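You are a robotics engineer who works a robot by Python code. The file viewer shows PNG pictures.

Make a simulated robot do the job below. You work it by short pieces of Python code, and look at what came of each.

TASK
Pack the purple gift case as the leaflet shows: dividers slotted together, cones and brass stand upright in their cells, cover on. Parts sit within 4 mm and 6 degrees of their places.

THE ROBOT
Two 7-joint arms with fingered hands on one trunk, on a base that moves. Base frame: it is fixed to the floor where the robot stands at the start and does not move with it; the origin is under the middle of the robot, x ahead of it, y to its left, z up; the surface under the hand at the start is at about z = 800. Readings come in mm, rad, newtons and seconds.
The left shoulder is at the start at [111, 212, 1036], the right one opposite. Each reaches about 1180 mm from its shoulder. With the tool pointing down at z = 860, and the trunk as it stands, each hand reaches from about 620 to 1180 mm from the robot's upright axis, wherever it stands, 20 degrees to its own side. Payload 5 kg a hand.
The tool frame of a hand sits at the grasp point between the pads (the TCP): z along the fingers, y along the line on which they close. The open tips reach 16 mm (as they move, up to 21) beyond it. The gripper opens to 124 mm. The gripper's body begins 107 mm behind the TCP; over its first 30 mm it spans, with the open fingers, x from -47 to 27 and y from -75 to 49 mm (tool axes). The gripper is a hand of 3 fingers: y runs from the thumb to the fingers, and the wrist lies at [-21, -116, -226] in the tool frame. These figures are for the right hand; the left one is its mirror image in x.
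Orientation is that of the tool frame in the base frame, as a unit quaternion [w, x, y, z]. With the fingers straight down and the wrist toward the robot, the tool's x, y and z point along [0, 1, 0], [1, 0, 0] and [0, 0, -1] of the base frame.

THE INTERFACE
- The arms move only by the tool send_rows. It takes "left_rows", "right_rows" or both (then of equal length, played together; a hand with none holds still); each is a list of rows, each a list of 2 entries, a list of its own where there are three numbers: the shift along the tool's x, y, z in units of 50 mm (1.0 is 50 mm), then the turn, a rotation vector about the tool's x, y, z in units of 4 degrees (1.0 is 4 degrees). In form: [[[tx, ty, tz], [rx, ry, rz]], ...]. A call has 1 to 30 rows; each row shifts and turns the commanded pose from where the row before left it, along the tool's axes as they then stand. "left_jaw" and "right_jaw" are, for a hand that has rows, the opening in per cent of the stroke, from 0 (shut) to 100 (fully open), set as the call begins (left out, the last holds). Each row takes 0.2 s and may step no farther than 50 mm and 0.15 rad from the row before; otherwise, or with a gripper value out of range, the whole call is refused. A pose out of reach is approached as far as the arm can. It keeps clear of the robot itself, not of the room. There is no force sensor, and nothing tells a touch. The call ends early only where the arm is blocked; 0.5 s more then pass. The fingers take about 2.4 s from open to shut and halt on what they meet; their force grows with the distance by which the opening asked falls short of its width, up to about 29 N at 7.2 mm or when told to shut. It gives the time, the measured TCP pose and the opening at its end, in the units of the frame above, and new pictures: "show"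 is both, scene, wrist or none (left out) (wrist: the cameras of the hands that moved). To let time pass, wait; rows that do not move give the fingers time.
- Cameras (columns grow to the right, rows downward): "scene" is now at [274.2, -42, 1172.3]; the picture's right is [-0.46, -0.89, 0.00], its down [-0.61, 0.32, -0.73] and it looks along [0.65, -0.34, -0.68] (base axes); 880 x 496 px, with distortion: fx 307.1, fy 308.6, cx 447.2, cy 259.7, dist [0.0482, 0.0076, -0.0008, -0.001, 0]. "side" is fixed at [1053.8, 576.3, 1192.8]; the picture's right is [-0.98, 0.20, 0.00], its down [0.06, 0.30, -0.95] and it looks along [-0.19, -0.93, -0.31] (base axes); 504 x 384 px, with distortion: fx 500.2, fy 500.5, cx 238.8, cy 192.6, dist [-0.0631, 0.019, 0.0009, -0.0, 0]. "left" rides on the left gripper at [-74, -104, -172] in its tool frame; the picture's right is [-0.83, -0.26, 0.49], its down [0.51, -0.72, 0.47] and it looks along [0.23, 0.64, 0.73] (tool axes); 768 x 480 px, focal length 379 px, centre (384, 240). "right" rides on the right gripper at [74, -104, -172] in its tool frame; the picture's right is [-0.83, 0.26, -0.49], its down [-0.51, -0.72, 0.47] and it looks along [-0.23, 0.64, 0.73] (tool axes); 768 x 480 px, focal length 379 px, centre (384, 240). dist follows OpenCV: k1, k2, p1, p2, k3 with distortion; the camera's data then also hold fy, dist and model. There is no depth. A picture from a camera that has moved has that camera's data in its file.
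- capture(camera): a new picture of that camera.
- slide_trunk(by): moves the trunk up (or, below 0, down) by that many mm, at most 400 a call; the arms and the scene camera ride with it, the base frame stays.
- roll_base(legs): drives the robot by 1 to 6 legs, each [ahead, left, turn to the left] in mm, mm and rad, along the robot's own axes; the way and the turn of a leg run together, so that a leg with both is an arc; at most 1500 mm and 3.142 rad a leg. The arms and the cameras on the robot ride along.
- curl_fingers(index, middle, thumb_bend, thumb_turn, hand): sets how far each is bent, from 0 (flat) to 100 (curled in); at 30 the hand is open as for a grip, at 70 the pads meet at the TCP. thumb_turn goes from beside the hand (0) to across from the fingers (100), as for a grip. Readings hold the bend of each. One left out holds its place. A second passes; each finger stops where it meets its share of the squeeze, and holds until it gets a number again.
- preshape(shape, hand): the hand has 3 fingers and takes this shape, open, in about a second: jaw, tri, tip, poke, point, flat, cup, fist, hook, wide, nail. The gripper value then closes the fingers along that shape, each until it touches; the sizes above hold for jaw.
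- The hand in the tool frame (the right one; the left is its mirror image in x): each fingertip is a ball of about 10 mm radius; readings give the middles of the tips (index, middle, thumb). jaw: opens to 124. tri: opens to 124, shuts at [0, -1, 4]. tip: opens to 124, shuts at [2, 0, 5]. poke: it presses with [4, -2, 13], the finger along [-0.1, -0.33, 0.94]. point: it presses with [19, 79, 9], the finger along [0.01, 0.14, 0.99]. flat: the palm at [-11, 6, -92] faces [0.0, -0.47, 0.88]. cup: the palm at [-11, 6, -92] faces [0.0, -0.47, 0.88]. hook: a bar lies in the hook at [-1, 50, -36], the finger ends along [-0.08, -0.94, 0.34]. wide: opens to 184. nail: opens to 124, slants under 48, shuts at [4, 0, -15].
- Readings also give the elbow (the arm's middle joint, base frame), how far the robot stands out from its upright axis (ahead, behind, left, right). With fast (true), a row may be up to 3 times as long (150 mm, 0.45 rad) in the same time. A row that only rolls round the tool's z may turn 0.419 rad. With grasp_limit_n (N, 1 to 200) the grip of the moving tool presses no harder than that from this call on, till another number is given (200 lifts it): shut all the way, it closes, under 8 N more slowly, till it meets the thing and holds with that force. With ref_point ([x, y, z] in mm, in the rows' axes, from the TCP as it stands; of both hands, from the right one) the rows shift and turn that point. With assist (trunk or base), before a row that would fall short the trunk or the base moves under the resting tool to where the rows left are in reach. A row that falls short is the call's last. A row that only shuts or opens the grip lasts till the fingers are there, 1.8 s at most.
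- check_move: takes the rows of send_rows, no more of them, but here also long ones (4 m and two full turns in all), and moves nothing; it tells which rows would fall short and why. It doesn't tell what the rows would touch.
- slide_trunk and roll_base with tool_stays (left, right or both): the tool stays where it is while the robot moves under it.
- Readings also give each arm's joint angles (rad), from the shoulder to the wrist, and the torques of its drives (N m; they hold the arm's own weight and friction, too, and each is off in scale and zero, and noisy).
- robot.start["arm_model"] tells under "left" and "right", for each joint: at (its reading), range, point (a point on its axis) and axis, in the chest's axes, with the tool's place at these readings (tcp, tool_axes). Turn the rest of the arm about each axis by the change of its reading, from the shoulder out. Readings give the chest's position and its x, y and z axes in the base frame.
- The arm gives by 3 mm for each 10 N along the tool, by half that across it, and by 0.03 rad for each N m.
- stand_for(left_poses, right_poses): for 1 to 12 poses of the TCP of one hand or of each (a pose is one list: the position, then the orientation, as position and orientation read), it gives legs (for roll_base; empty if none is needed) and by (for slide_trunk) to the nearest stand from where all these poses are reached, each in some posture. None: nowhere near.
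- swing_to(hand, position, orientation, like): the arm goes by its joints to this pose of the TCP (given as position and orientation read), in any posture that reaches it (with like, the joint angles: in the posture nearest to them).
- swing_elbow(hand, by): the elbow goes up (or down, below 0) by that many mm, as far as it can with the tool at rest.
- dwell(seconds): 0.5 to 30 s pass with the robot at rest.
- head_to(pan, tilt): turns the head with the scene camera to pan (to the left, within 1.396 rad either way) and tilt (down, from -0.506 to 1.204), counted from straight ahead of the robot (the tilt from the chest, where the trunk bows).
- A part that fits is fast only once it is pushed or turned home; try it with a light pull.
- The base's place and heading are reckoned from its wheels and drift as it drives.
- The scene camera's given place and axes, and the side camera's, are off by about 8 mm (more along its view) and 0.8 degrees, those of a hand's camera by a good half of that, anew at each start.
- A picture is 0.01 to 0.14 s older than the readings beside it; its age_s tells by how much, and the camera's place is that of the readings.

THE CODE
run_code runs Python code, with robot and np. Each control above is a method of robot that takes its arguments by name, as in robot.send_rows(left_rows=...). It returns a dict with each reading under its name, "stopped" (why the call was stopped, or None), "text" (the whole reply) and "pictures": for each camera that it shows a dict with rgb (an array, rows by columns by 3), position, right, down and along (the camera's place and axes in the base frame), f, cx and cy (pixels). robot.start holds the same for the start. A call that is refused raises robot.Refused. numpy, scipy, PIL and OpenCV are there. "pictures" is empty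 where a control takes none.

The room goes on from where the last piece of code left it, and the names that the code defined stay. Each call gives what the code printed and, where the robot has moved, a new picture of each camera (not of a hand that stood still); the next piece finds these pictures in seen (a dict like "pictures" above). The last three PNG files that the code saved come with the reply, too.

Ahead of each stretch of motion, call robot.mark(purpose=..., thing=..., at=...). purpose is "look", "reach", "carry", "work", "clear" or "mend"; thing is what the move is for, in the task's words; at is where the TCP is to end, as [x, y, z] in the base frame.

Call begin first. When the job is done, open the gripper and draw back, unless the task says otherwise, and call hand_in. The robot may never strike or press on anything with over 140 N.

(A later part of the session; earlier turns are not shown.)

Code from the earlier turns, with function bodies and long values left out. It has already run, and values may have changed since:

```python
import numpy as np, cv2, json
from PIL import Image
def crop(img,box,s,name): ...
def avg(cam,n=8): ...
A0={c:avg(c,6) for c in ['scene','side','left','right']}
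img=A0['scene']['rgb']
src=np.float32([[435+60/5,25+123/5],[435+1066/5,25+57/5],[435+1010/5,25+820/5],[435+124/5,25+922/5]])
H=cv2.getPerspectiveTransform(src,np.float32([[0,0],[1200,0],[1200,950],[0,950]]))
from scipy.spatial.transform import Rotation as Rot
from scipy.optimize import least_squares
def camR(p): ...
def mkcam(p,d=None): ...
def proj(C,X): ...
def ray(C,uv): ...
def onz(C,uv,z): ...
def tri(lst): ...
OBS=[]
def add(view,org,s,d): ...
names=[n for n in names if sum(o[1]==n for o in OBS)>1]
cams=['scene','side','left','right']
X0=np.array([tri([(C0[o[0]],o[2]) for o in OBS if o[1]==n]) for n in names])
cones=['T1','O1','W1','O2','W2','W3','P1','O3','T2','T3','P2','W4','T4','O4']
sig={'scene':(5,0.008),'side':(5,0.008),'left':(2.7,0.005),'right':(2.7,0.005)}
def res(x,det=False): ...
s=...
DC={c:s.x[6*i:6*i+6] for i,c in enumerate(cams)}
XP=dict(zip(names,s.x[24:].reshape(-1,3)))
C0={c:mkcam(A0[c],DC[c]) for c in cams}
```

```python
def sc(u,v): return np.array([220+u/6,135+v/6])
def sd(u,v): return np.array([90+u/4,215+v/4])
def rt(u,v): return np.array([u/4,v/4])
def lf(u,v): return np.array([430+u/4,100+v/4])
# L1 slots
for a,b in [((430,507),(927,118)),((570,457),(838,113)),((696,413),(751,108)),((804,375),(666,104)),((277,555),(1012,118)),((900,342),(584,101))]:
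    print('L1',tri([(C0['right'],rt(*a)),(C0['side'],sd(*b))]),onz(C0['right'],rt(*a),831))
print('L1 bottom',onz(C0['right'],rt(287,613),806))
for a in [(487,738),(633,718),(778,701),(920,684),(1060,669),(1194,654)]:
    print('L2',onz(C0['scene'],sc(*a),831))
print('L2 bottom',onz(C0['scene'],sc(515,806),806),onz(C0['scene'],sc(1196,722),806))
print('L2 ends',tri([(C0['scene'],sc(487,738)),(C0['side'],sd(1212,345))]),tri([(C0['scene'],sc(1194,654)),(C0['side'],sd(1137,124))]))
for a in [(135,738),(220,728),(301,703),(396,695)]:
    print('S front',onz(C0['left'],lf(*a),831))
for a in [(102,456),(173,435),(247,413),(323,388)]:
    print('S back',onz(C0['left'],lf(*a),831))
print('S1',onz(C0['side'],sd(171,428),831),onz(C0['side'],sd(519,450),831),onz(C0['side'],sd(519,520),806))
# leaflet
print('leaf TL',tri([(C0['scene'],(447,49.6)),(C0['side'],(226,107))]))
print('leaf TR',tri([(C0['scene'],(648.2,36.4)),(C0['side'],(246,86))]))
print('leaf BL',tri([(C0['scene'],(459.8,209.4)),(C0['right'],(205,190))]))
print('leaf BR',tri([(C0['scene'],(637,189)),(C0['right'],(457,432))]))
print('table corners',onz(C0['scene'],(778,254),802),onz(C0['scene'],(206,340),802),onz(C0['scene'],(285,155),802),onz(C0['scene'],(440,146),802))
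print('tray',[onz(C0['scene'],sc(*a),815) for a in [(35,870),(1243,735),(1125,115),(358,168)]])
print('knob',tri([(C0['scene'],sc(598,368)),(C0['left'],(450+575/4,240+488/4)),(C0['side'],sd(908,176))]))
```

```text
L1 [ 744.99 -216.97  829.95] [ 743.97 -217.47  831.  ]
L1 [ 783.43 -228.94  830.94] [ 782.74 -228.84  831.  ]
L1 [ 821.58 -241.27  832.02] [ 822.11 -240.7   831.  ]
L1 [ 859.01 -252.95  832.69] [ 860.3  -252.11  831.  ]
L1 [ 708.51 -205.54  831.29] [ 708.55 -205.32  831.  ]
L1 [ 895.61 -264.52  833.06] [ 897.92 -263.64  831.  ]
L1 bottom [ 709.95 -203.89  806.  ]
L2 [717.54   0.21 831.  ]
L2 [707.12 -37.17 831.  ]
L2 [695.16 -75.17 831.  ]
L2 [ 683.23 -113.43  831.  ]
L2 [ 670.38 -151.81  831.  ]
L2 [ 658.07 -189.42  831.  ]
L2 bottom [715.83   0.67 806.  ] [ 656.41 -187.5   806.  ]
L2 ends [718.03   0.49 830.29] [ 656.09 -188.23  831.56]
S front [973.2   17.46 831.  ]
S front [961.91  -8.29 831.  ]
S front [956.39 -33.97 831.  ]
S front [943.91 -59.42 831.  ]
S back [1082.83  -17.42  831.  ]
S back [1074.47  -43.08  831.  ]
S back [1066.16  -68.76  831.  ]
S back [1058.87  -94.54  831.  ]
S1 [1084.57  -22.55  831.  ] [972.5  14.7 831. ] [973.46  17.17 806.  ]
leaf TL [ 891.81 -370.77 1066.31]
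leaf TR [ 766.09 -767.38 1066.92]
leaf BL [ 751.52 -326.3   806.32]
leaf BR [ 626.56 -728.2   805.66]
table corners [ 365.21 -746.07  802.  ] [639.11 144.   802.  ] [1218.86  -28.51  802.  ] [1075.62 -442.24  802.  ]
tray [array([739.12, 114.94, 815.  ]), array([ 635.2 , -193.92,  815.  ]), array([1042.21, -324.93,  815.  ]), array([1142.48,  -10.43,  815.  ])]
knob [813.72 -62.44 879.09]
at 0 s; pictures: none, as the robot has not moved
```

```python
def q2R(q): return Rot.from_quat([q[1],q[2],q[3],q[0]]).as_matrix()
def R2q(R):
    q=Rot.from_matrix(R).as_quat(); return [float(q[3]),float(q[0]),float(q[1]),float(q[2])]
Rdown=np.array([[0,1,0],[1,0,0],[0,0,-1.]])
def RY(yaw,tx=0,ty=0):
    return Rot.from_euler('z',yaw,degrees=True).as_matrix()@Rdown@Rot.from_rotvec(np.radians([tx,ty,0])).as_matrix()
LAST=dict(robot.start)
def pose(h='right',r=None):
    r=r or LAST
    return np.array(r[h+'_position'],float),q2R(r[h+'_orientation'])
def torows(p,R,seq):
    rows=[]
    for p2,R2 in seq:
        rows.append([[float(a) for a in R.T@(p2-p)/50],[float(a) for a in np.degrees(Rot.from_matrix(R.T@R2).as_rotvec())/4]]); p,R=p2,R2
    return rows
pR,RR=pose()
print(repr(LAST['right_position']),repr(LAST['right_orientation']))
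tests={'L2':((687,-94,828),-17.6),'L1':((802,-235,828),72.6),'S1':((1028,0,828),72.5),'T1':((1101,-62,845),-17),'T1b':((1101,-62,845),30),'W3':((1005,-290,845),0),'case':((558,-563,828),-10.5),'caseS':((545,-620,828),79.5),'caseS1':((570,-505,828),79.5),'caseD':((510,-635,845),-55),'caseE':((510,-635,845),35)}
for k,(p,y) in tests.items():
    r=robot.check_move(right_rows=torows(pR,RR,[(np.array(p,float)+[0,0,100],RY(y)),(np.array(p,float),RY(y))]))
    print(k,r['text'])
print(r.keys())
```

```text
[577.3, -504.6, 1044.0] [0.0, 0.707, 0.707, -0.001]
L2 every row is in reach
right fingertips at the last pose, as now bent (base frame): [[758.0, -107.0, 825.0], [752.0, -131.0, 824.0], [619.0, -72.0, 827.0]]
L1 every row is in reach
right fingertips at the last pose, as now bent (base frame): [[816.0, -165.0, 825.0], [840.0, -171.0, 824.0], [781.0, -304.0, 827.0]]
S1 every row is in reach
right fingertips at the last pose, as now bent (base frame): [[1042.0, 70.0, 826.0], [1066.0, 64.0, 825.0], [1007.0, -69.0, 828.0]]
T1 every row is in reach
right fingertips at the last pose, as now bent (base frame): [[1172.0, -74.0, 843.0], [1166.0, -99.0, 842.0], [1033.0, -41.0, 845.0]]
T1b every row is in reach
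right fingertips at the last pose, as now bent (base frame): [[1159.0, -19.0, 843.0], [1172.0, -40.0, 842.0], [1039.0, -98.0, 845.0]]
W3 every row is in reach
right fingertips at the last pose, as now bent (base frame): [[1077.0, -281.0, 842.0], [1078.0, -306.0, 841.0], [934.0, -290.0, 844.0]]
case every row is in reach
right fingertips at the last pose, as now bent (base frame): [[630.0, -567.0, 824.0], [627.0, -592.0, 823.0], [488.0, -550.0, 826.0]]
caseS every row is in reach
right fingertips at the last pose, as now bent (base frame): [[550.0, -549.0, 824.0], [575.0, -552.0, 823.0], [533.0, -691.0, 826.0]]
caseS1 every row is in reach
right fingertips at the last pose, as now bent (base frame): [[575.0, -434.0, 824.0], [600.0, -437.0, 823.0], [558.0, -576.0, 826.0]]
caseD every row is in reach
right fingertips at the last pose, as now bent (base frame): [[559.0, -688.0, 841.0], [539.0, -703.0, 840.0], [469.0, -576.0, 843.0]]
caseE every row is in reach
right fingertips at the last pose, as now bent (base frame): [[564.0, -587.0, 841.0], [579.0, -607.0, 840.0], [452.0, -676.0, 843.0]]
dict_keys(['stopped', 'text', 'every row is in reach', 'right fingertips at the last pose, as now bent (base frame)', 'pictures'])
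at 0 s; pictures: scene, side
```

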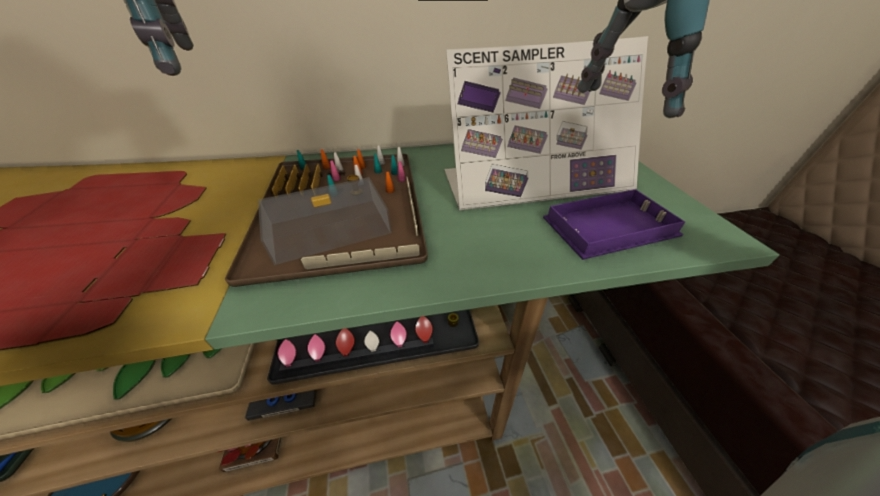

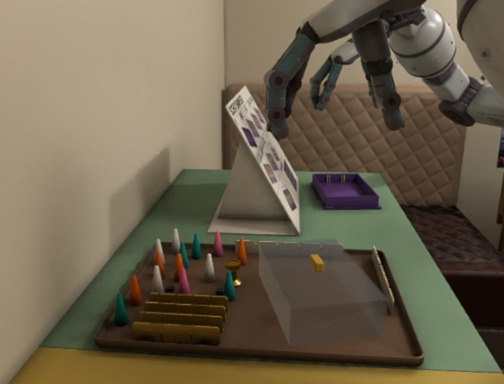

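```python
from scipy.spatial.transform import Slerp
def plan(p0,R0,wps,v=42,w=0.135,rnd=45,acc=16,vend=None,n=None):
    """wps: list of (p,R). Smooth path with rounded corners -> list of poses, one per row"""
    Ps=[np.array(p0,float)]+[np.array(a[0],float) for a in wps]; Rs=[R0]+[a[1] for a in wps]
    m=len(Ps); sl=Slerp(np.arange(m),Rot.from_matrix(np.array(Rs)))
    Pa=np.array(Ps)
    def lin(u): return np.array([np.interp(u,np.arange(m),Pa[:,k]) for k in range(3)]).T
    L=[max(np.linalg.norm(Ps[i+1]-Ps[i]),1e-6) for i in range(m-1)]
    pts=[];us=[]
    cut=[(0,0)]+[(min(rnd,L[i-1]*.48)/L[i-1],min(rnd,L[i]*.48)/L[i]) for i in range(1,m-1)]+[(0,0)]
    for i in range(m-1):
        u=np.linspace(i+cut[i][1],i+1-cut[i+1][0],60); pts+=list(lin(u)); us+=list(u)
        if i<m-2:
            ua,ub=i+1-cut[i+1][0],i+1+cut[i+1][1]; a,c=lin(np.array([ua,ub])); b=Ps[i+1]
            for t in np.linspace(0,1,30)[1:-1]:
                pts.append((1-t)**2*a+2*t*(1-t)*b+t*t*c); us.append((1-t)**2*ua+2*t*(1-t)*(i+1)+t*t*ub)
    pts=np.array(pts); us=np.array(us); Rr=sl(np.clip(us,0,m-1))
    ds=np.linalg.norm(np.diff(pts,axis=0),axis=1); da=(Rr[:-1].inv()*Rr[1:]).magnitude()
    dm=np.maximum(np.maximum(ds,da*v/w),1e-9); S=np.r_[0,np.cumsum(dm)]
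    sg=np.linspace(0,S[-1],2001); sm=(sg[1:]+sg[:-1])/2
    dec=vend or acc
    vel=np.minimum(v,np.minimum(np.sqrt(2*acc*sm),np.sqrt(2*dec*(S[-1]-sm))))
    T=np.r_[0,np.cumsum(np.diff(sg)/vel)]
    N=n or max(1,int(np.ceil(T[-1])))
    sk=np.interp(np.linspace(0,T[-1],N+1)[1:],T,sg)
    out=[(np.array([np.interp(s_,S,pts[:,k]) for k in range(3)]),sl(np.clip(np.interp(s_,S,us),0,m-1)).as_matrix()) for s_ in sk]
    return out
LOG=[]
def brief(r,h='right'):
    p,R=pose(h,r); e=Rot.from_matrix(R@Rdown.T).as_euler('xyz',degrees=True)
    print('t',r.get('time'),'stop',r['stopped'],'p',p,'rpy',e,'gap',r[h+'_finger_gap'],'tips',r[h+'_fingertips'],'elbow',r[h+'_elbow'])
def send(seq,jaw=None,p0=None,extra=0,**kw):
    global LAST
    p,R=p0 or pose()
    rows=torows(p,R,seq)+[[[0,0,0],[0,0,0]]]*extra
    while rows:
        a=dict(right_rows=rows[:30],**kw); rows=rows[30:]
        if jaw is not None: a['right_jaw']=float(jaw); jaw=None
        r=robot.send_rows(**a); LAST=r; LOG.append({k:v for k,v in r.items() if k!='pictures'})
        if r['stopped']: break
    brief(r); return r
def go(wps,jaw=None,extra=0,kw={},**k):
    p,R=pose(); return send(plan(p,R,wps,**k),jaw,extra=extra,**kw)
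VIEWS={}
for c in cams: VIEWS['0'+c]=dict(cam=c,p=A0[c],r=dict(robot.start))
def look(name,cam='right',n=4):
    p=avg(cam,n); VIEWS[name]=dict(cam=cam,p=p,r={k:v for k,v in LAST.items() if k!='pictures'}); Image.fromarray(p['rgb']).save(f'v_{name}.png'); return p
tgt=np.array([687.,-94,915])
pR,RR=pose(); pL,RL=pose('left')
sR=plan(pR,RR,[((620,-330,1010),RY(-8)),(tgt,RY(-17.7))])
sL=plan(pL,RL,[((720,390,1090),RY(10))],n=len(sR))
print(len(sR))
robot.mark(purpose='reach',thing='long divider',at=list(tgt))
r=robot.send_rows(right_rows=torows(pR,RR,sR),left_rows=torows(pL,RL,sL),right_jaw=20); LAST=r; brief(r); brief(r,'left')
print(r['text'])
p=look('a1'); look('a1s','scene'); look('a1d','side')
```

```text
14
t 3.3 stop None p [687.5 -94.8 916.3] rpy [ -0.12   0.23 -17.73] gap 26.4 tips [[7.8, 22.0, 5.8], [-16.3, 22.6, 4.0], [-0.5, -22.3, 3.1]] elbow [433.5, -480.3, 1266.6]
t 3.3 stop None p [ 719.3  391.6 1092.1] rpy [0.26 0.22 9.82] gap 123.7 tips [[-9.4, 71.3, 3.7], [15.2, 70.9, 5.2], [0.0, -72.2, 1.6]] elbow [335.1, 633.4, 1063.9]
time: 3.3
left_position: [719.3, 391.6, 1092.1]
left_orientation: [-0.003, 0.644, 0.765, 0.0]
left_finger_gap: 123.7
left_shape: jaw
left_bend: [30.0, 30.0, 30.0, 97.0]
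left_fingertips: [[-9.4, 71.3, 3.7], [15.2, 70.9, 5.2], [0.0, -72.2, 1.6]]
left_joint angles: [2.285, 1.147, -0.967, 1.897, 1.283, -1.754, 0.789]
left_joint torques: [26.41, -3.88, 14.3, -1.97, -1.48, 0.43, 0.26]
left_elbow: [335.1, 633.4, 1063.9]
right_position: [687.5, -94.8, 916.3]
right_orientation: [-0.001, 0.808, 0.59, -0.002]
right_finger_gap: 26.4
right_shape: jaw
right_bend: [62.0, 62.0, 62.0, 100.0]
right_fingertips: [[7.8, 22.0, 5.8], [-16.3, 22.6, 4.0], [-0.5, -22.3, 3.1]]
right_joint angles: [-0.232, 2.478, 1.073, 2.178, 1.316, -1.354, 1.806]
right_joint torques: [31.81, 4.22, 14.01, -3.16, -1.42, 0.3, -0.1]
right_elbow: [433.5, -480.3, 1266.6]
left joints allow a turn about the tool's z of: [2.618, -1.047]
right joints allow a turn about the tool's z of: [0.524, -3.142]
trunk travel left (down, up): [-225.0, 338.0]
robot x, y, heading: [-1.5, 1.7, -0.004]
stands out: [813.0, 302.0, 727.0, 572.0]
chest position: [97.0, 0.1, 1047.5]
chest axes: [[0.7804, -0.0001, -0.6253], [0.0001, 1.0, 0.0], [0.6253, -0.0001, 0.7804]]
head pan, tilt: [-0.48, 0.752]
at 3 s; pictures: scene, right, left, side, v_a1.png, v_a1s.png, v_a1d.png
```

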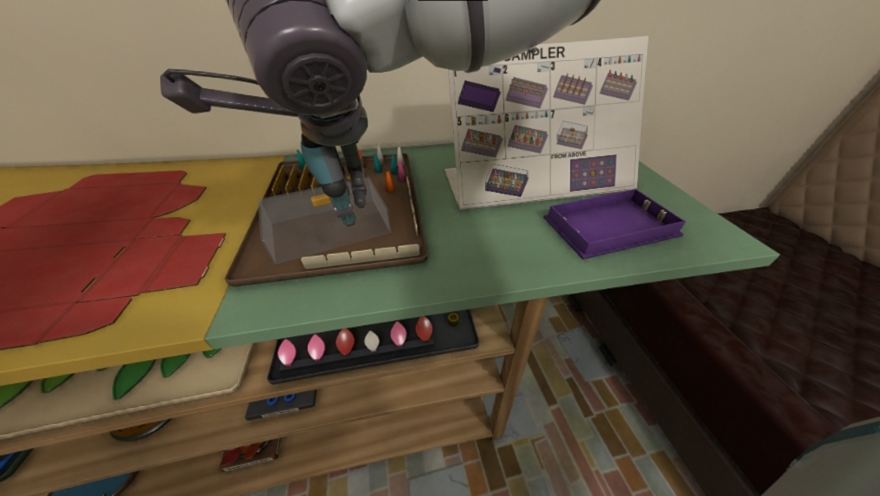

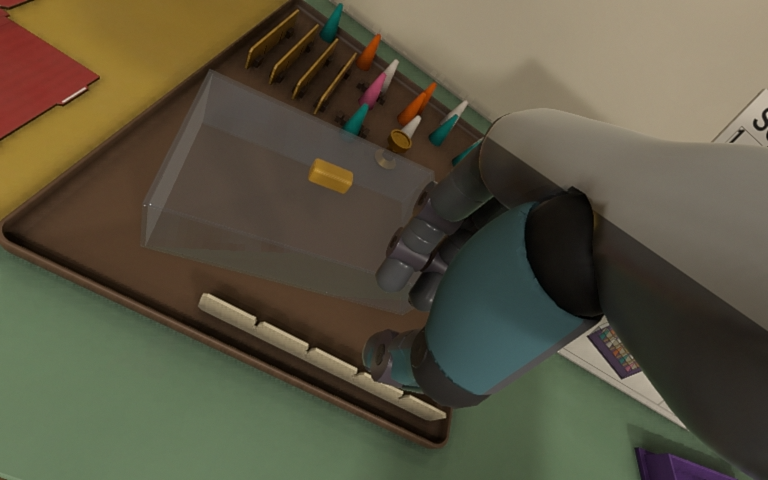

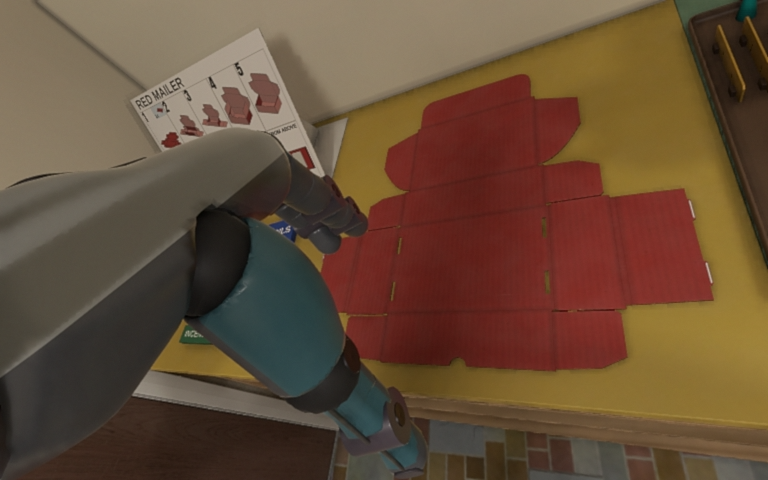

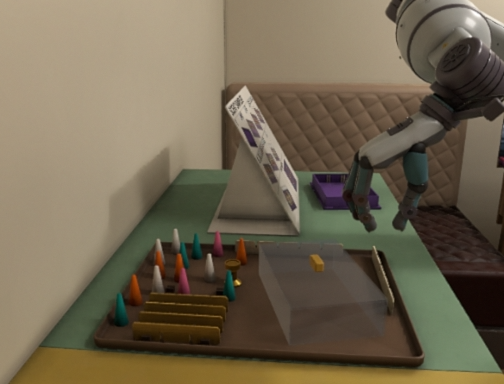

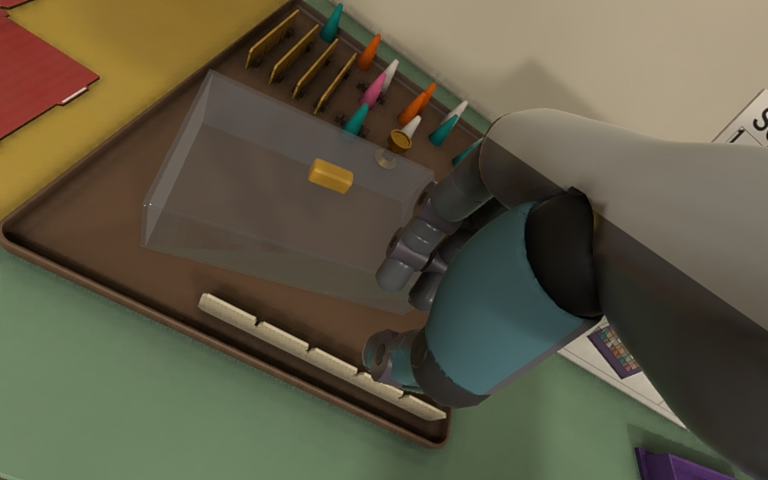

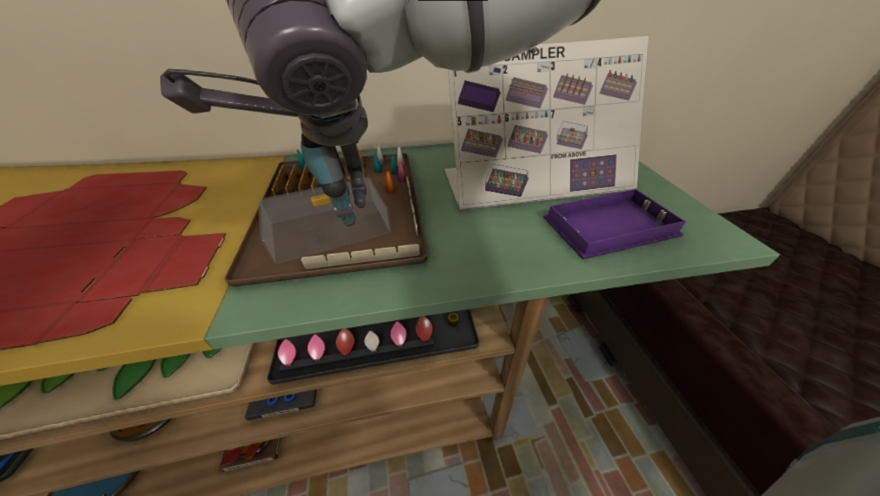

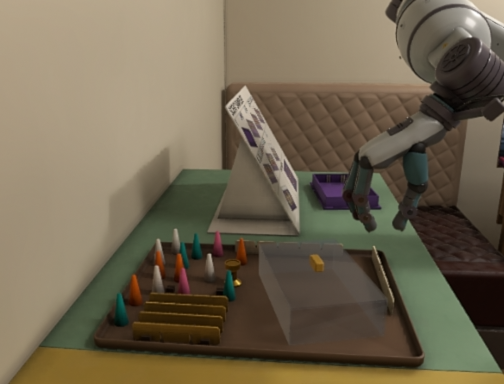

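```python
def look(name,cam='right',n=4):
    p=avg(cam,n); VIEWS[name]=dict(cam=cam,p=p,r={k:v for k,v in LAST.items() if k!='pictures'}); return p
def cam(name):
    V=VIEWS[name]; return mkcam(V['p'],DC[V['cam']])
def show(name,box,s,out,pts=None,lines=None,gamma=1.0,grid=False):
    img=VIEWS[name]['p']['rgb']
    if gamma!=1: img=(255*(img/255.)**gamma).astype(np.uint8)
    im=np.array(Image.fromarray(img).crop(box).resize((int((box[2]-box[0])*s),int((box[3]-box[1])*s)),Image.BICUBIC))
    C=cam(name)
    def f(X): return (proj(C,X)-np.array(box[:2]))*s-0.5
    for X in (pts if pts is not None else []):
        u=f(X)
        if np.abs(u).max()<1e4: cv2.circle(im,tuple(int(a*16) for a in u),3*16,(0,255,0),1,cv2.LINE_AA,4)
    for l in (lines or []):
        u=f(np.array(l))
        if np.abs(u).max()<1e5: cv2.polylines(im,[np.int32(u*16)],False,(0,255,255),1,cv2.LINE_AA,4)
    Image.fromarray(im).save(out)
show('a1',(230,0,500,200),5,'a.png',pts=list(XP.values()))
p,R=pose(); tips=[p+R@np.array(t) for t in LAST['right_fingertips']]
show('a1',(180,240,470,450),5,'b.png',pts=tips+[(717.8,0.3,831),(657,-188.8,831)])
show('a1d',(330,130,450,250),8,'c.png',pts=tips)
```

```text
at 3 s; pictures: a.png, b.png, c.png
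```

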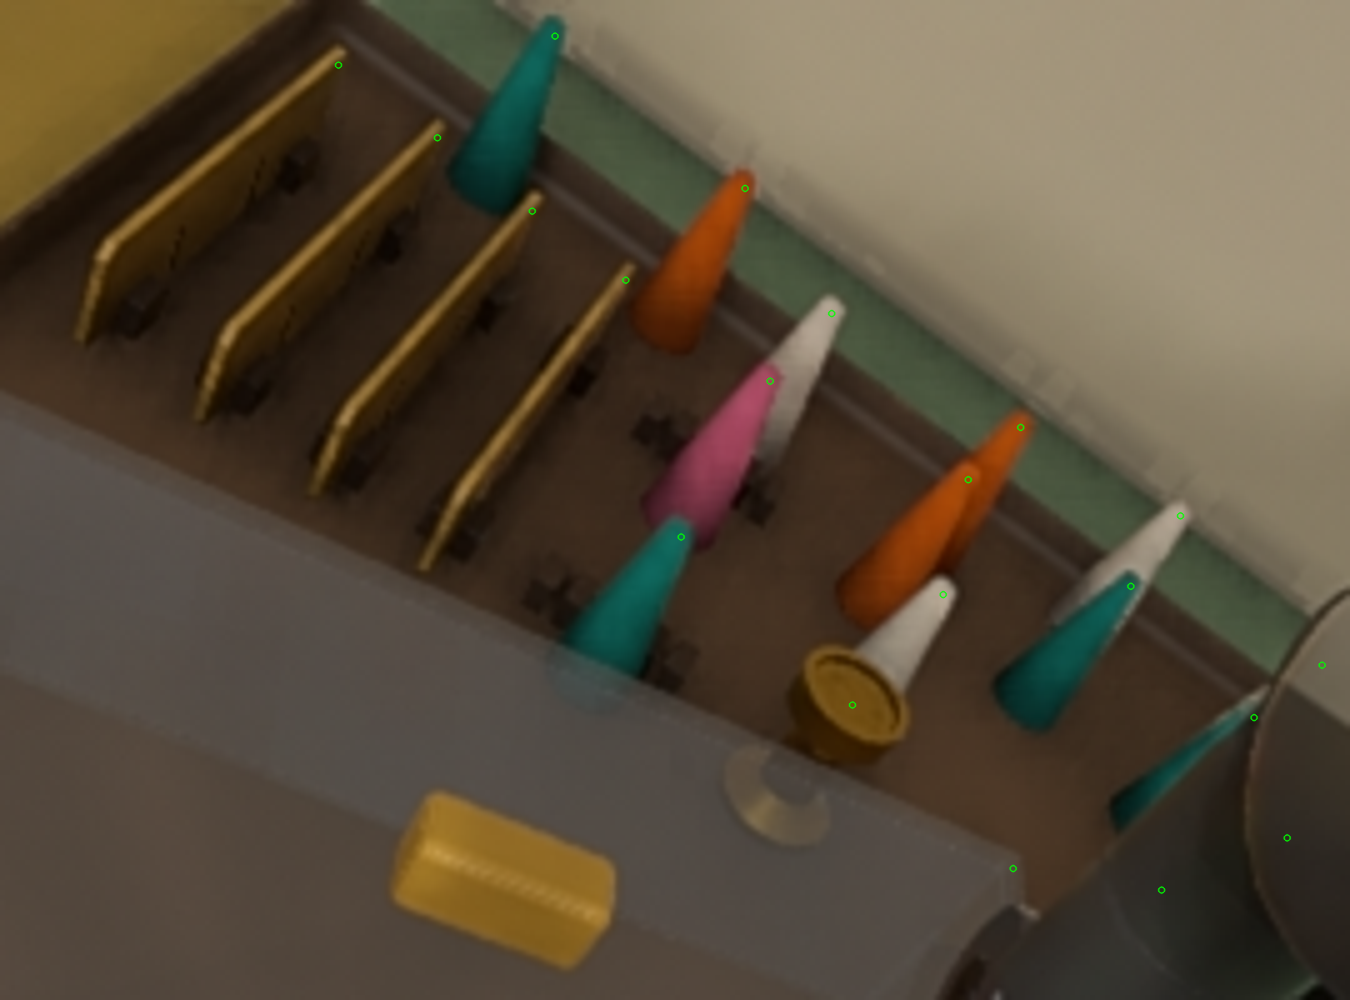

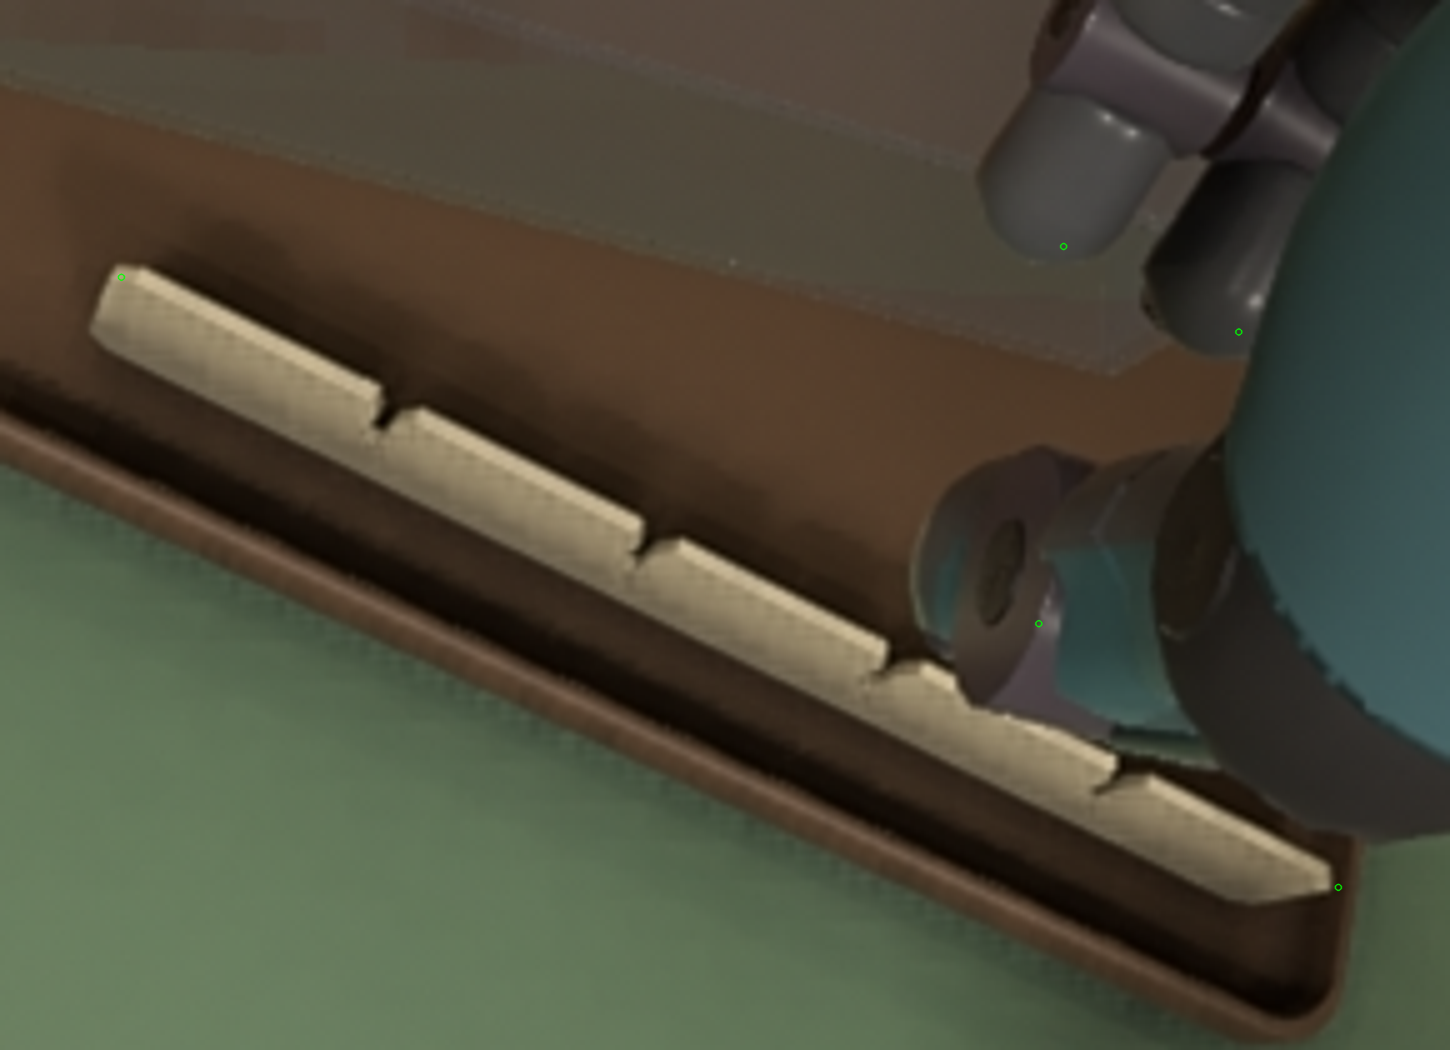

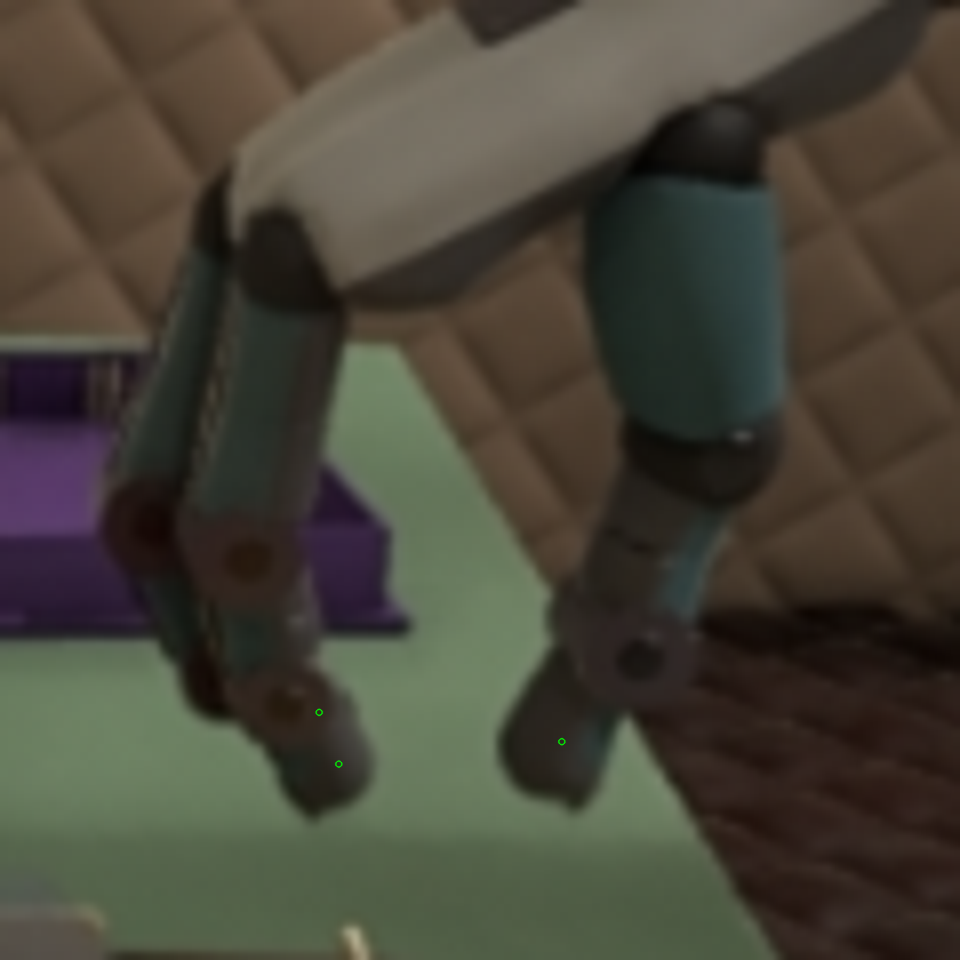

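```python
OBS=[(('0'+v if v in cams else v),n,uv) for v,n,uv in OBS]
add('a1',(230,0),5,dict(T1=(553,22),O1=(744,175),W1=(833,302),P1=(771,369),O2=(1022,416),O3=(968,468),W4=(944,583),T4=(680,524),W2=(1181,507),T2=(1131,577),B=(856,694),S1b=(340,50),S2b=(439,124),S3b=(536,196),S4b=(629,268),cvBR=(1020,855)))
add('a1',(180,240),5,dict(cvFRb=(1113,374),L2a=(118,267),L2b=(1331,880),L2s1=(398,398),L2s2=(660,530),L2s3=(905,653),L2s4=(1135,770)))
add('0scene',(220,135),6,dict(L2a=(487,738),L2s1=(633,718),L2s2=(778,701),L2s3=(920,684),L2s4=(1060,669),L2b=(1194,654)))
add('0side',(90,215),4,dict(L2a=(1212,345),L2b=(1137,124),L1s1=(927,116),L1s2=(838,112),L1s3=(751,108),L1s4=(666,104),L1a=(1012,118),L1b=(584,101)))
add('0right',(0,0),4,dict(L1s1=(430,504),L1s2=(570,457),L1s3=(696,413),L1s4=(804,375),L1a=(277,555)))
TOBS=[]  # (view, point in tool frame, uv, sigma)
def addt(view,org,s,lst,sg=0.8):
    V=VIEWS[view]; h='right'
    for i,uv in lst: TOBS.append((view,np.array(V['r'][h+'_fingertips'][i]),np.array([org[0]+uv[0]/s,org[1]+uv[1]/s]),sg))
addt('a1',(180,240),5,[(0,(1061,180)),(1,(1225,277))])
addt('a1d',(330,130),8,[(0,(326,763)),(2,(552,750))],0.7)
PLANES=[cones,['cBL','cBR','cFL','cFR'],['L1s1','L1s2','L1s3','L1s4','L2s1','L2s2','L2s3','L2s4']]
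sig={'scene':(7,0.008),'side':(7,0.008),'left':(3.5,0.005),'right':(3.5,0.005)}
from scipy.sparse import lil_matrix
def BA(verbose=True):
    global DC,XP
    cnt={}
    for o in OBS: cnt[o[1]]=cnt.get(o[1],0)+1
    names=sorted(n for n in cnt if cnt[n]>1)
    vs=sorted({o[0] for o in OBS}|{o[0] for o in TOBS})
    C0={v:cam(v) for v in vs}
    X0=np.array([tri([(C0[o[0]],o[2]) for o in OBS if o[1]==n]) for n in names]); ix={n:i for i,n in enumerate(names)}
    byv={v:([ix[o[1]] for o in OBS if o[0]==v and o[1] in ix],np.array([o[2] for o in OBS if o[0]==v and o[1] in ix]),[o[1] for o in OBS if o[0]==v and o[1] in ix]) for v in vs}
    nv=len(vs)
    def res(x,det=False):
        D={c:x[6*i:6*i+6] for i,c in enumerate(cams)}; E=x[24:24+6*nv].reshape(-1,6); X=x[24+6*nv:].reshape(-1,3); r=[]
        C={v:mkcam(VIEWS[v]['p'],D[VIEWS[v]['cam']]+E[i]) for i,v in enumerate(vs)}
        for i,v in enumerate(vs):
            I,U,N=byv[v]
            if len(I):
                e=proj(C[v],X[I])-U; r.append(e.ravel()/0.4)
                if det:
                    for n_,e_ in zip(N,e):
                        if np.abs(e_).max()>0.9: print(v,n_,e_)
            k=VIEWS[v]['cam']; sp,sa={'side':(.01,1e-5),'scene':(.5,.0012)}.get(k,(.25,.0007))
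            r.append(E[i,:3]/sp); r.append(E[i,3:]/sa)
        for v,t,uv,sg in TOBS:
            p,R=pose('right',VIEWS[v]['r']); e=proj(C[v],p+R@t)-uv; r.append(e/sg)
            if det: print('tip',v,e)
        for c in cams: r.append(D[c][:3]/sig[c][0]); r.append(D[c][3:]/sig[c][1])
        for pl in PLANES:
            z=np.array([X[ix[n],2] for n in pl if n in ix]); r.append((z-z.mean())/0.3)
        return np.concatenate(r)
    x0=np.r_[np.concatenate([DC[c] for c in cams]),np.zeros(6*nv),X0.ravel()]
    s=least_squares(res,x0,loss='soft_l1',x_scale=np.r_[np.tile([1,1,1,.002,.002,.002],4+nv),np.ones(X0.size)],max_nfev=25)
    if verbose: res(s.x,True)
    DC={c:s.x[6*i:6*i+6] for i,c in enumerate(cams)}
    XP=dict(zip(names,s.x[24+6*nv:].reshape(-1,3)))
    cov=np.linalg.inv(s.jac.T@s.jac); sd_=np.sqrt(np.diag(cov))
    for i,c in enumerate(cams): print(c,DC[c][:3],np.degrees(DC[c][3:]),'sd',sd_[6*i:6*i+3],np.degrees(sd_[6*i+3:6*i+6]))
BA()
for n in XP: print(n,XP[n])
```

```text
0left T1 [-1.04 -0.07]
0left cvBRb [ 0.03 -1.76]
0right cvBRb [-1.96  0.25]
0side cvFR [-1.27 -0.38]
0side cvBR [0.42 0.94]
0side fBL [0.31 0.94]
tip a1 [-1.54  1.8 ]
tip a1 [ 0.74 -0.32]
tip a1d [0.01 0.17]
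tip a1d [-0.37 -0.96]
scene [  8.5    5.05 -19.  ] [ 0.31 -0.03  0.5 ] sd [1.85 1.67 1.75] [0.16 0.15 0.12]
side [-2.02 -1.76 -4.23] [ 0.47 -0.41  0.3 ] sd [2.26 1.99 2.22] [0.13 0.14 0.14]
left [ 8.09  0.29 -9.39] [-0.07 -0.06 -0.39] sd [2.11 1.9  1.53] [0.19 0.21 0.19]
right [-1.98  3.81  4.  ] [-0.06 -0.18  0.3 ] sd [0.89 0.92 1.45] [0.15 0.13 0.12]
B [ 921.25 -149.85  842.74]
L1a [ 704.61 -208.47  829.31]
L1b [ 892.45 -266.57  829.82]
L1s1 [ 740.99 -220.06  829.46]
L1s2 [ 779.11 -232.1   829.5 ]
L1s3 [ 818.13 -244.16  829.62]
L1s4 [ 856.02 -255.7   829.71]
L2a [713.42  -1.56 828.43]
L2b [ 651.91 -189.69  829.16]
L2s1 [702.   -39.2  829.57]
L2s2 [689.67 -77.39 829.6 ]
L2s3 [ 677.36 -115.72  829.63]
L2s4 [ 664.74 -154.24  829.62]
O1 [1078.27 -117.04  852.75]
O2 [1038.36 -197.9   852.55]
O3 [1004.97 -179.01  852.65]
O4 [ 891.85 -222.    852.72]
P1 [1004.36 -124.06  852.72]
P2 [ 927.46 -265.61  852.58]
S1b [1077.4   -19.49  832.95]
S2b [1069.32  -45.    832.57]
S3b [1061.42  -70.69  832.03]
S4b [1055.78  -96.86  829.76]
T1 [1099.47  -64.03  852.68]
T2 [ 995.09 -227.63  852.43]
T3 [ 966.77 -262.65  852.47]
T4 [ 936.39 -102.49  852.67]
W1 [1043.99 -141.6   852.77]
W2 [1036.06 -249.76  852.55]
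W3 [1002.03 -292.71  852.62]
W4 [ 957.18 -168.64  852.84]
cBL [ 633.89 -478.13  829.95]
cBR [ 596.53 -678.81  829.96]
cFL [ 510.03 -454.76  829.96]
cFR [ 473.35 -655.32  829.97]
cvBL [881.05  37.59 860.03]
cvBLb [879.2   35.17 803.72]
cvBR [ 870.81 -174.86  861.15]
cvBRb [ 870.12 -173.42  804.59]
cvFR [ 738.32 -167.54  861.23]
cvFRb [ 738.39 -168.49  804.98]
fBL [ 641.18 -472.73  802.63]
fFL [ 505.75 -447.49  802.65]
at 3 s; pictures: none, as the robot has not moved
```

```python
tgt=np.array([684.6,-92.8,830.0])
robot.mark(purpose='reach',thing='long divider',at=list(tgt))
r=go([(tgt,RY(-17.95))],jaw=13,v=25,acc=10,vend=5)
look('a2'); look('a2d','side'); look('a2s','scene')
p,R=pose(); tips=[p+R@np.array(t) for t in LAST['right_fingertips']]
show('a2',(200,210,520,440),4.5,'a.png',pts=tips+[XP[k] for k in XP if k.startswith('L2')])
show('a2d',(340,220,440,330),8,'b.png',pts=tips)
```

```text
t 5.4 stop None p [683.1 -92.7 830. ] rpy [  0.21  -0.3  -17.66] gap 14.2 tips [[7.3, 18.7, 5.8], [-16.4, 18.4, 4.5], [0.1, -19.2, 4.2]] elbow [470.8, -489.5, 1190.8]
at 5 s; pictures: scene, right, side, a.png, b.png
```

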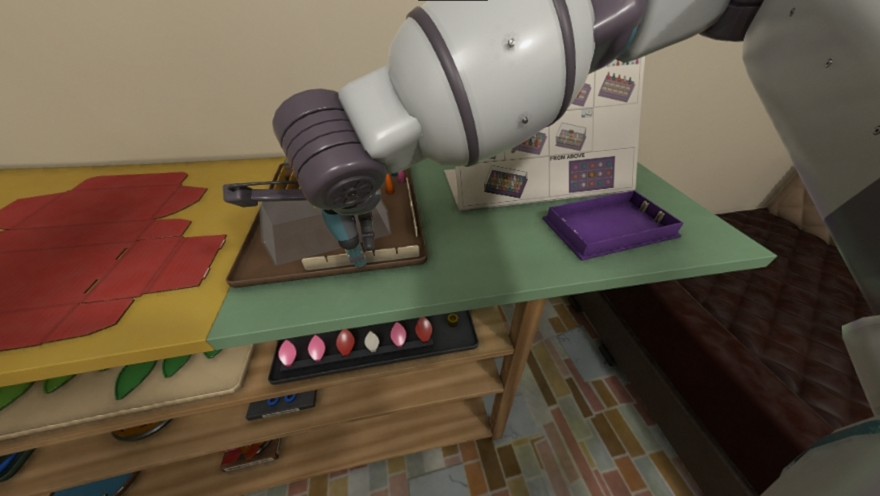

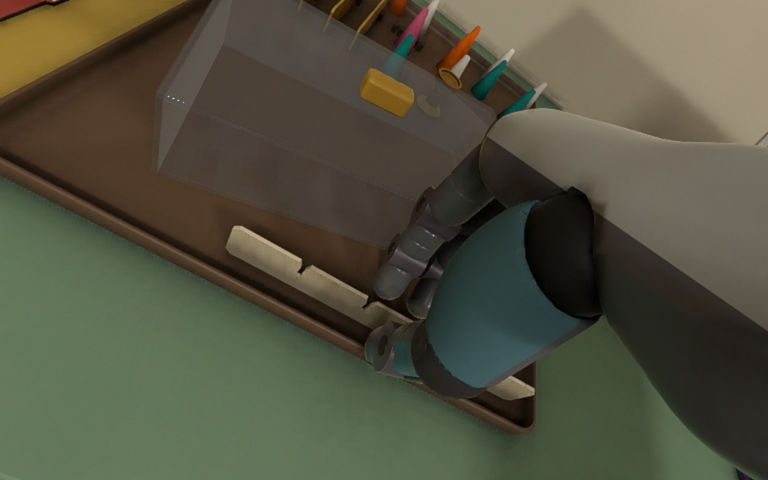

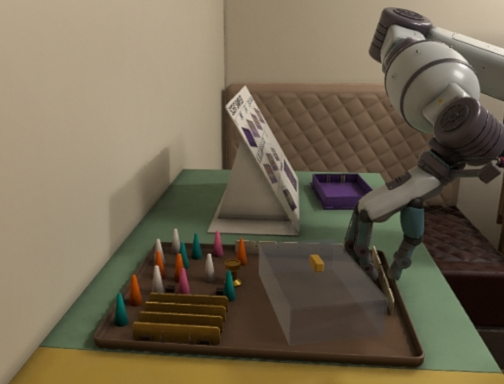

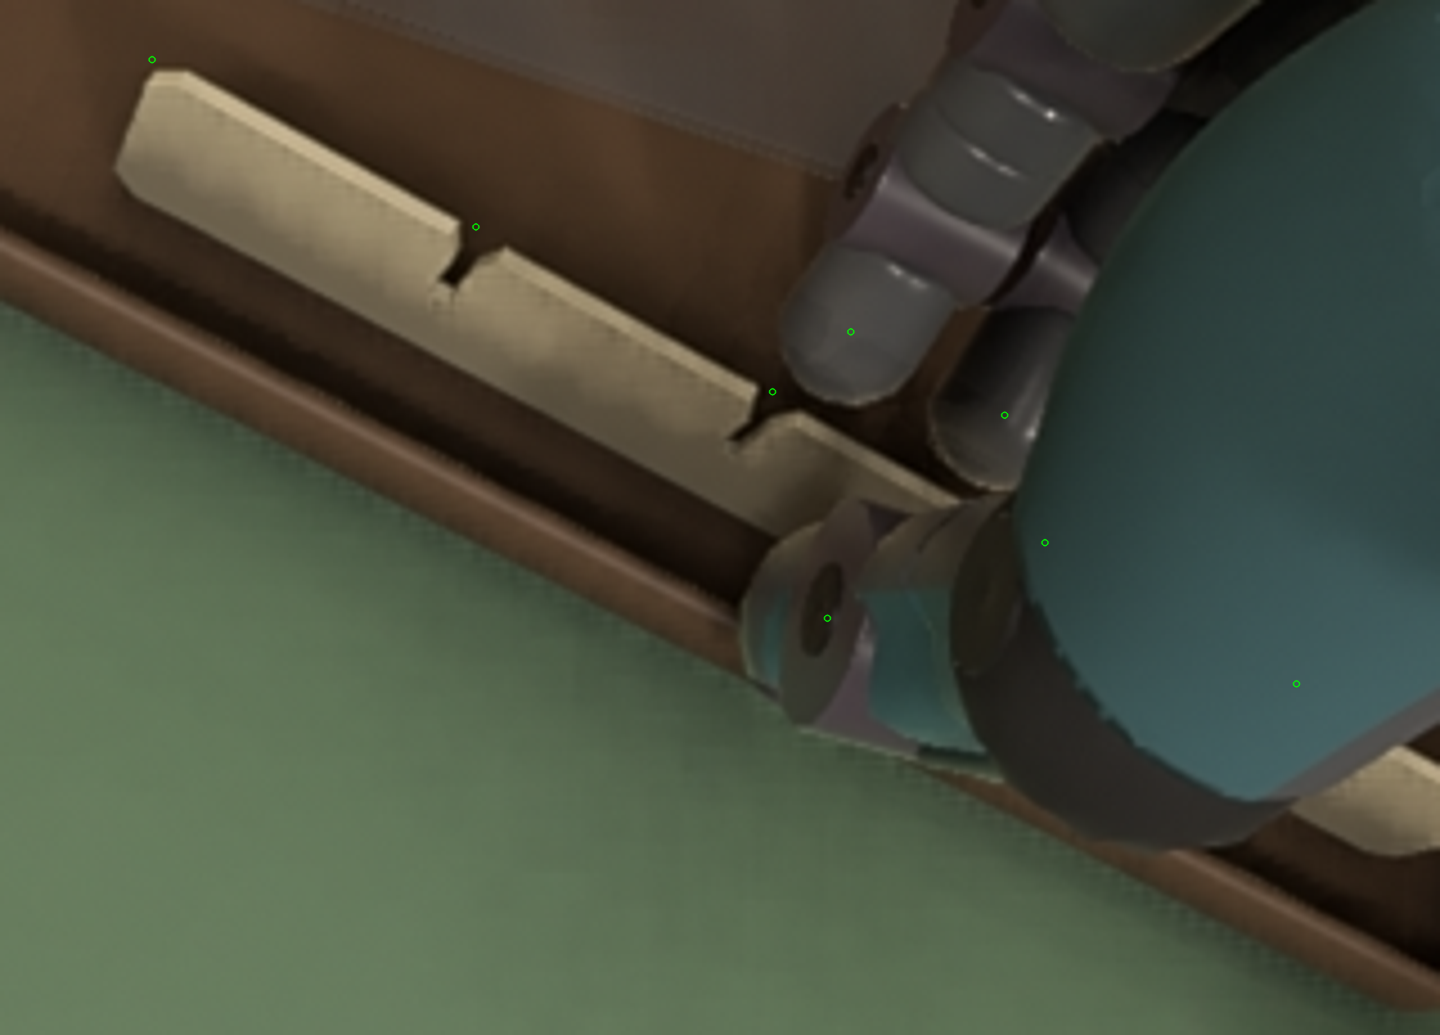

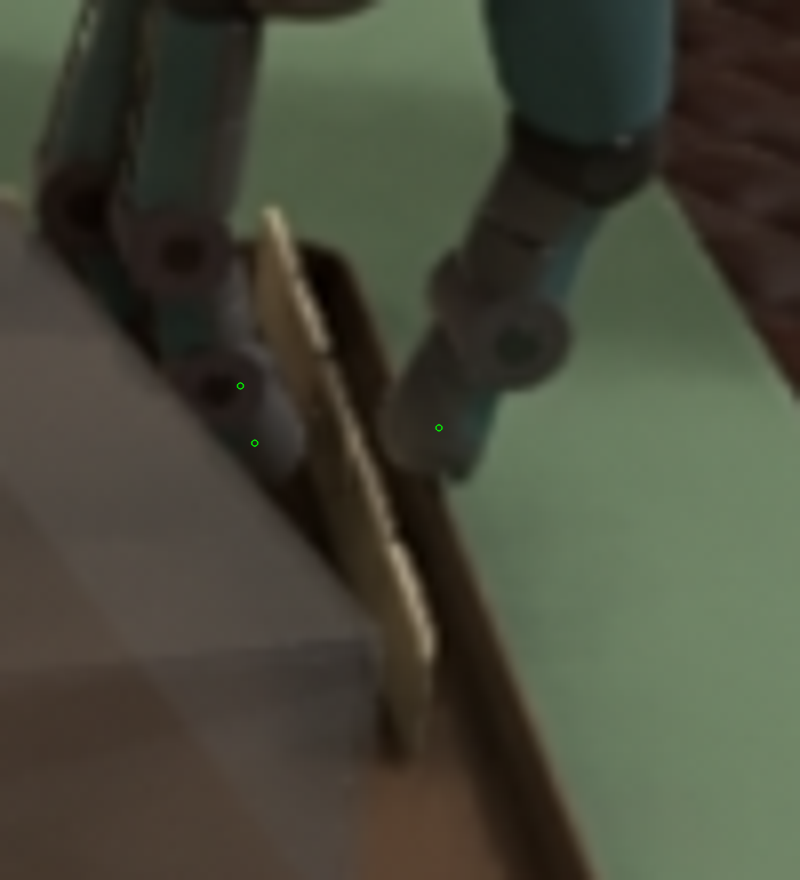

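```python
from scipy.ndimage import map_coordinates, gaussian_filter
def rect(name,O,U,V,ur,vr,s,out=None,gamma=1,grid=10):
    C=cam(name); u=np.arange(ur[0],ur[1],1/s)+.5/s; v=np.arange(vr[1],vr[0],-1/s)-.5/s
    X=np.array(O)[None,None]+u[None,:,None]*np.array(U)+v[:,None,None]*np.array(V)
    uv=(proj(C,X)-.5).astype(np.float32)
    img=VIEWS[name]['p']['rgb']
    if gamma!=1: img=(255*(img/255.)**gamma).astype(np.uint8)
    im=cv2.remap(img,uv[...,0],uv[...,1],cv2.INTER_CUBIC)
    if grid:
        for a in np.arange(np.ceil(ur[0]/grid)*grid,ur[1],grid):
            for b in np.arange(np.ceil(vr[0]/grid)*grid,vr[1],grid):
                x,y=int((a-ur[0])*s),int((vr[1]-b)*s); cv2.drawMarker(im,(x,y),(0,255,0) if (a or b) else (255,0,0),cv2.MARKER_CROSS,5,1)
    if out: Image.fromarray(im).save(out)
    return im
add('a2',(200,210),4.5,dict(L2s1=(483,236),L2s2=(779,400)))
addt('a2',(200,210),4.5,[(0,(853,333)),(1,(1003,416))])
addt('a2d',(340,220),8,[(2,(432,428))],0.7)
show('a2',(340,0,580,140),6,'a.png',pts=list(XP.values()))
R=RY(-17.95); O=np.array([683.4,-96.6,829.6])-1.5*R[:,1]
ims=[rect(v,O,-R[:,0],[0,0,1],(-105,105),(-35,10),7) for v in ['a1','a2','0scene']]
Image.fromarray(np.vstack(ims)).save('b.png')
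```

```text
at 5 s; pictures: a.png, b.png
```

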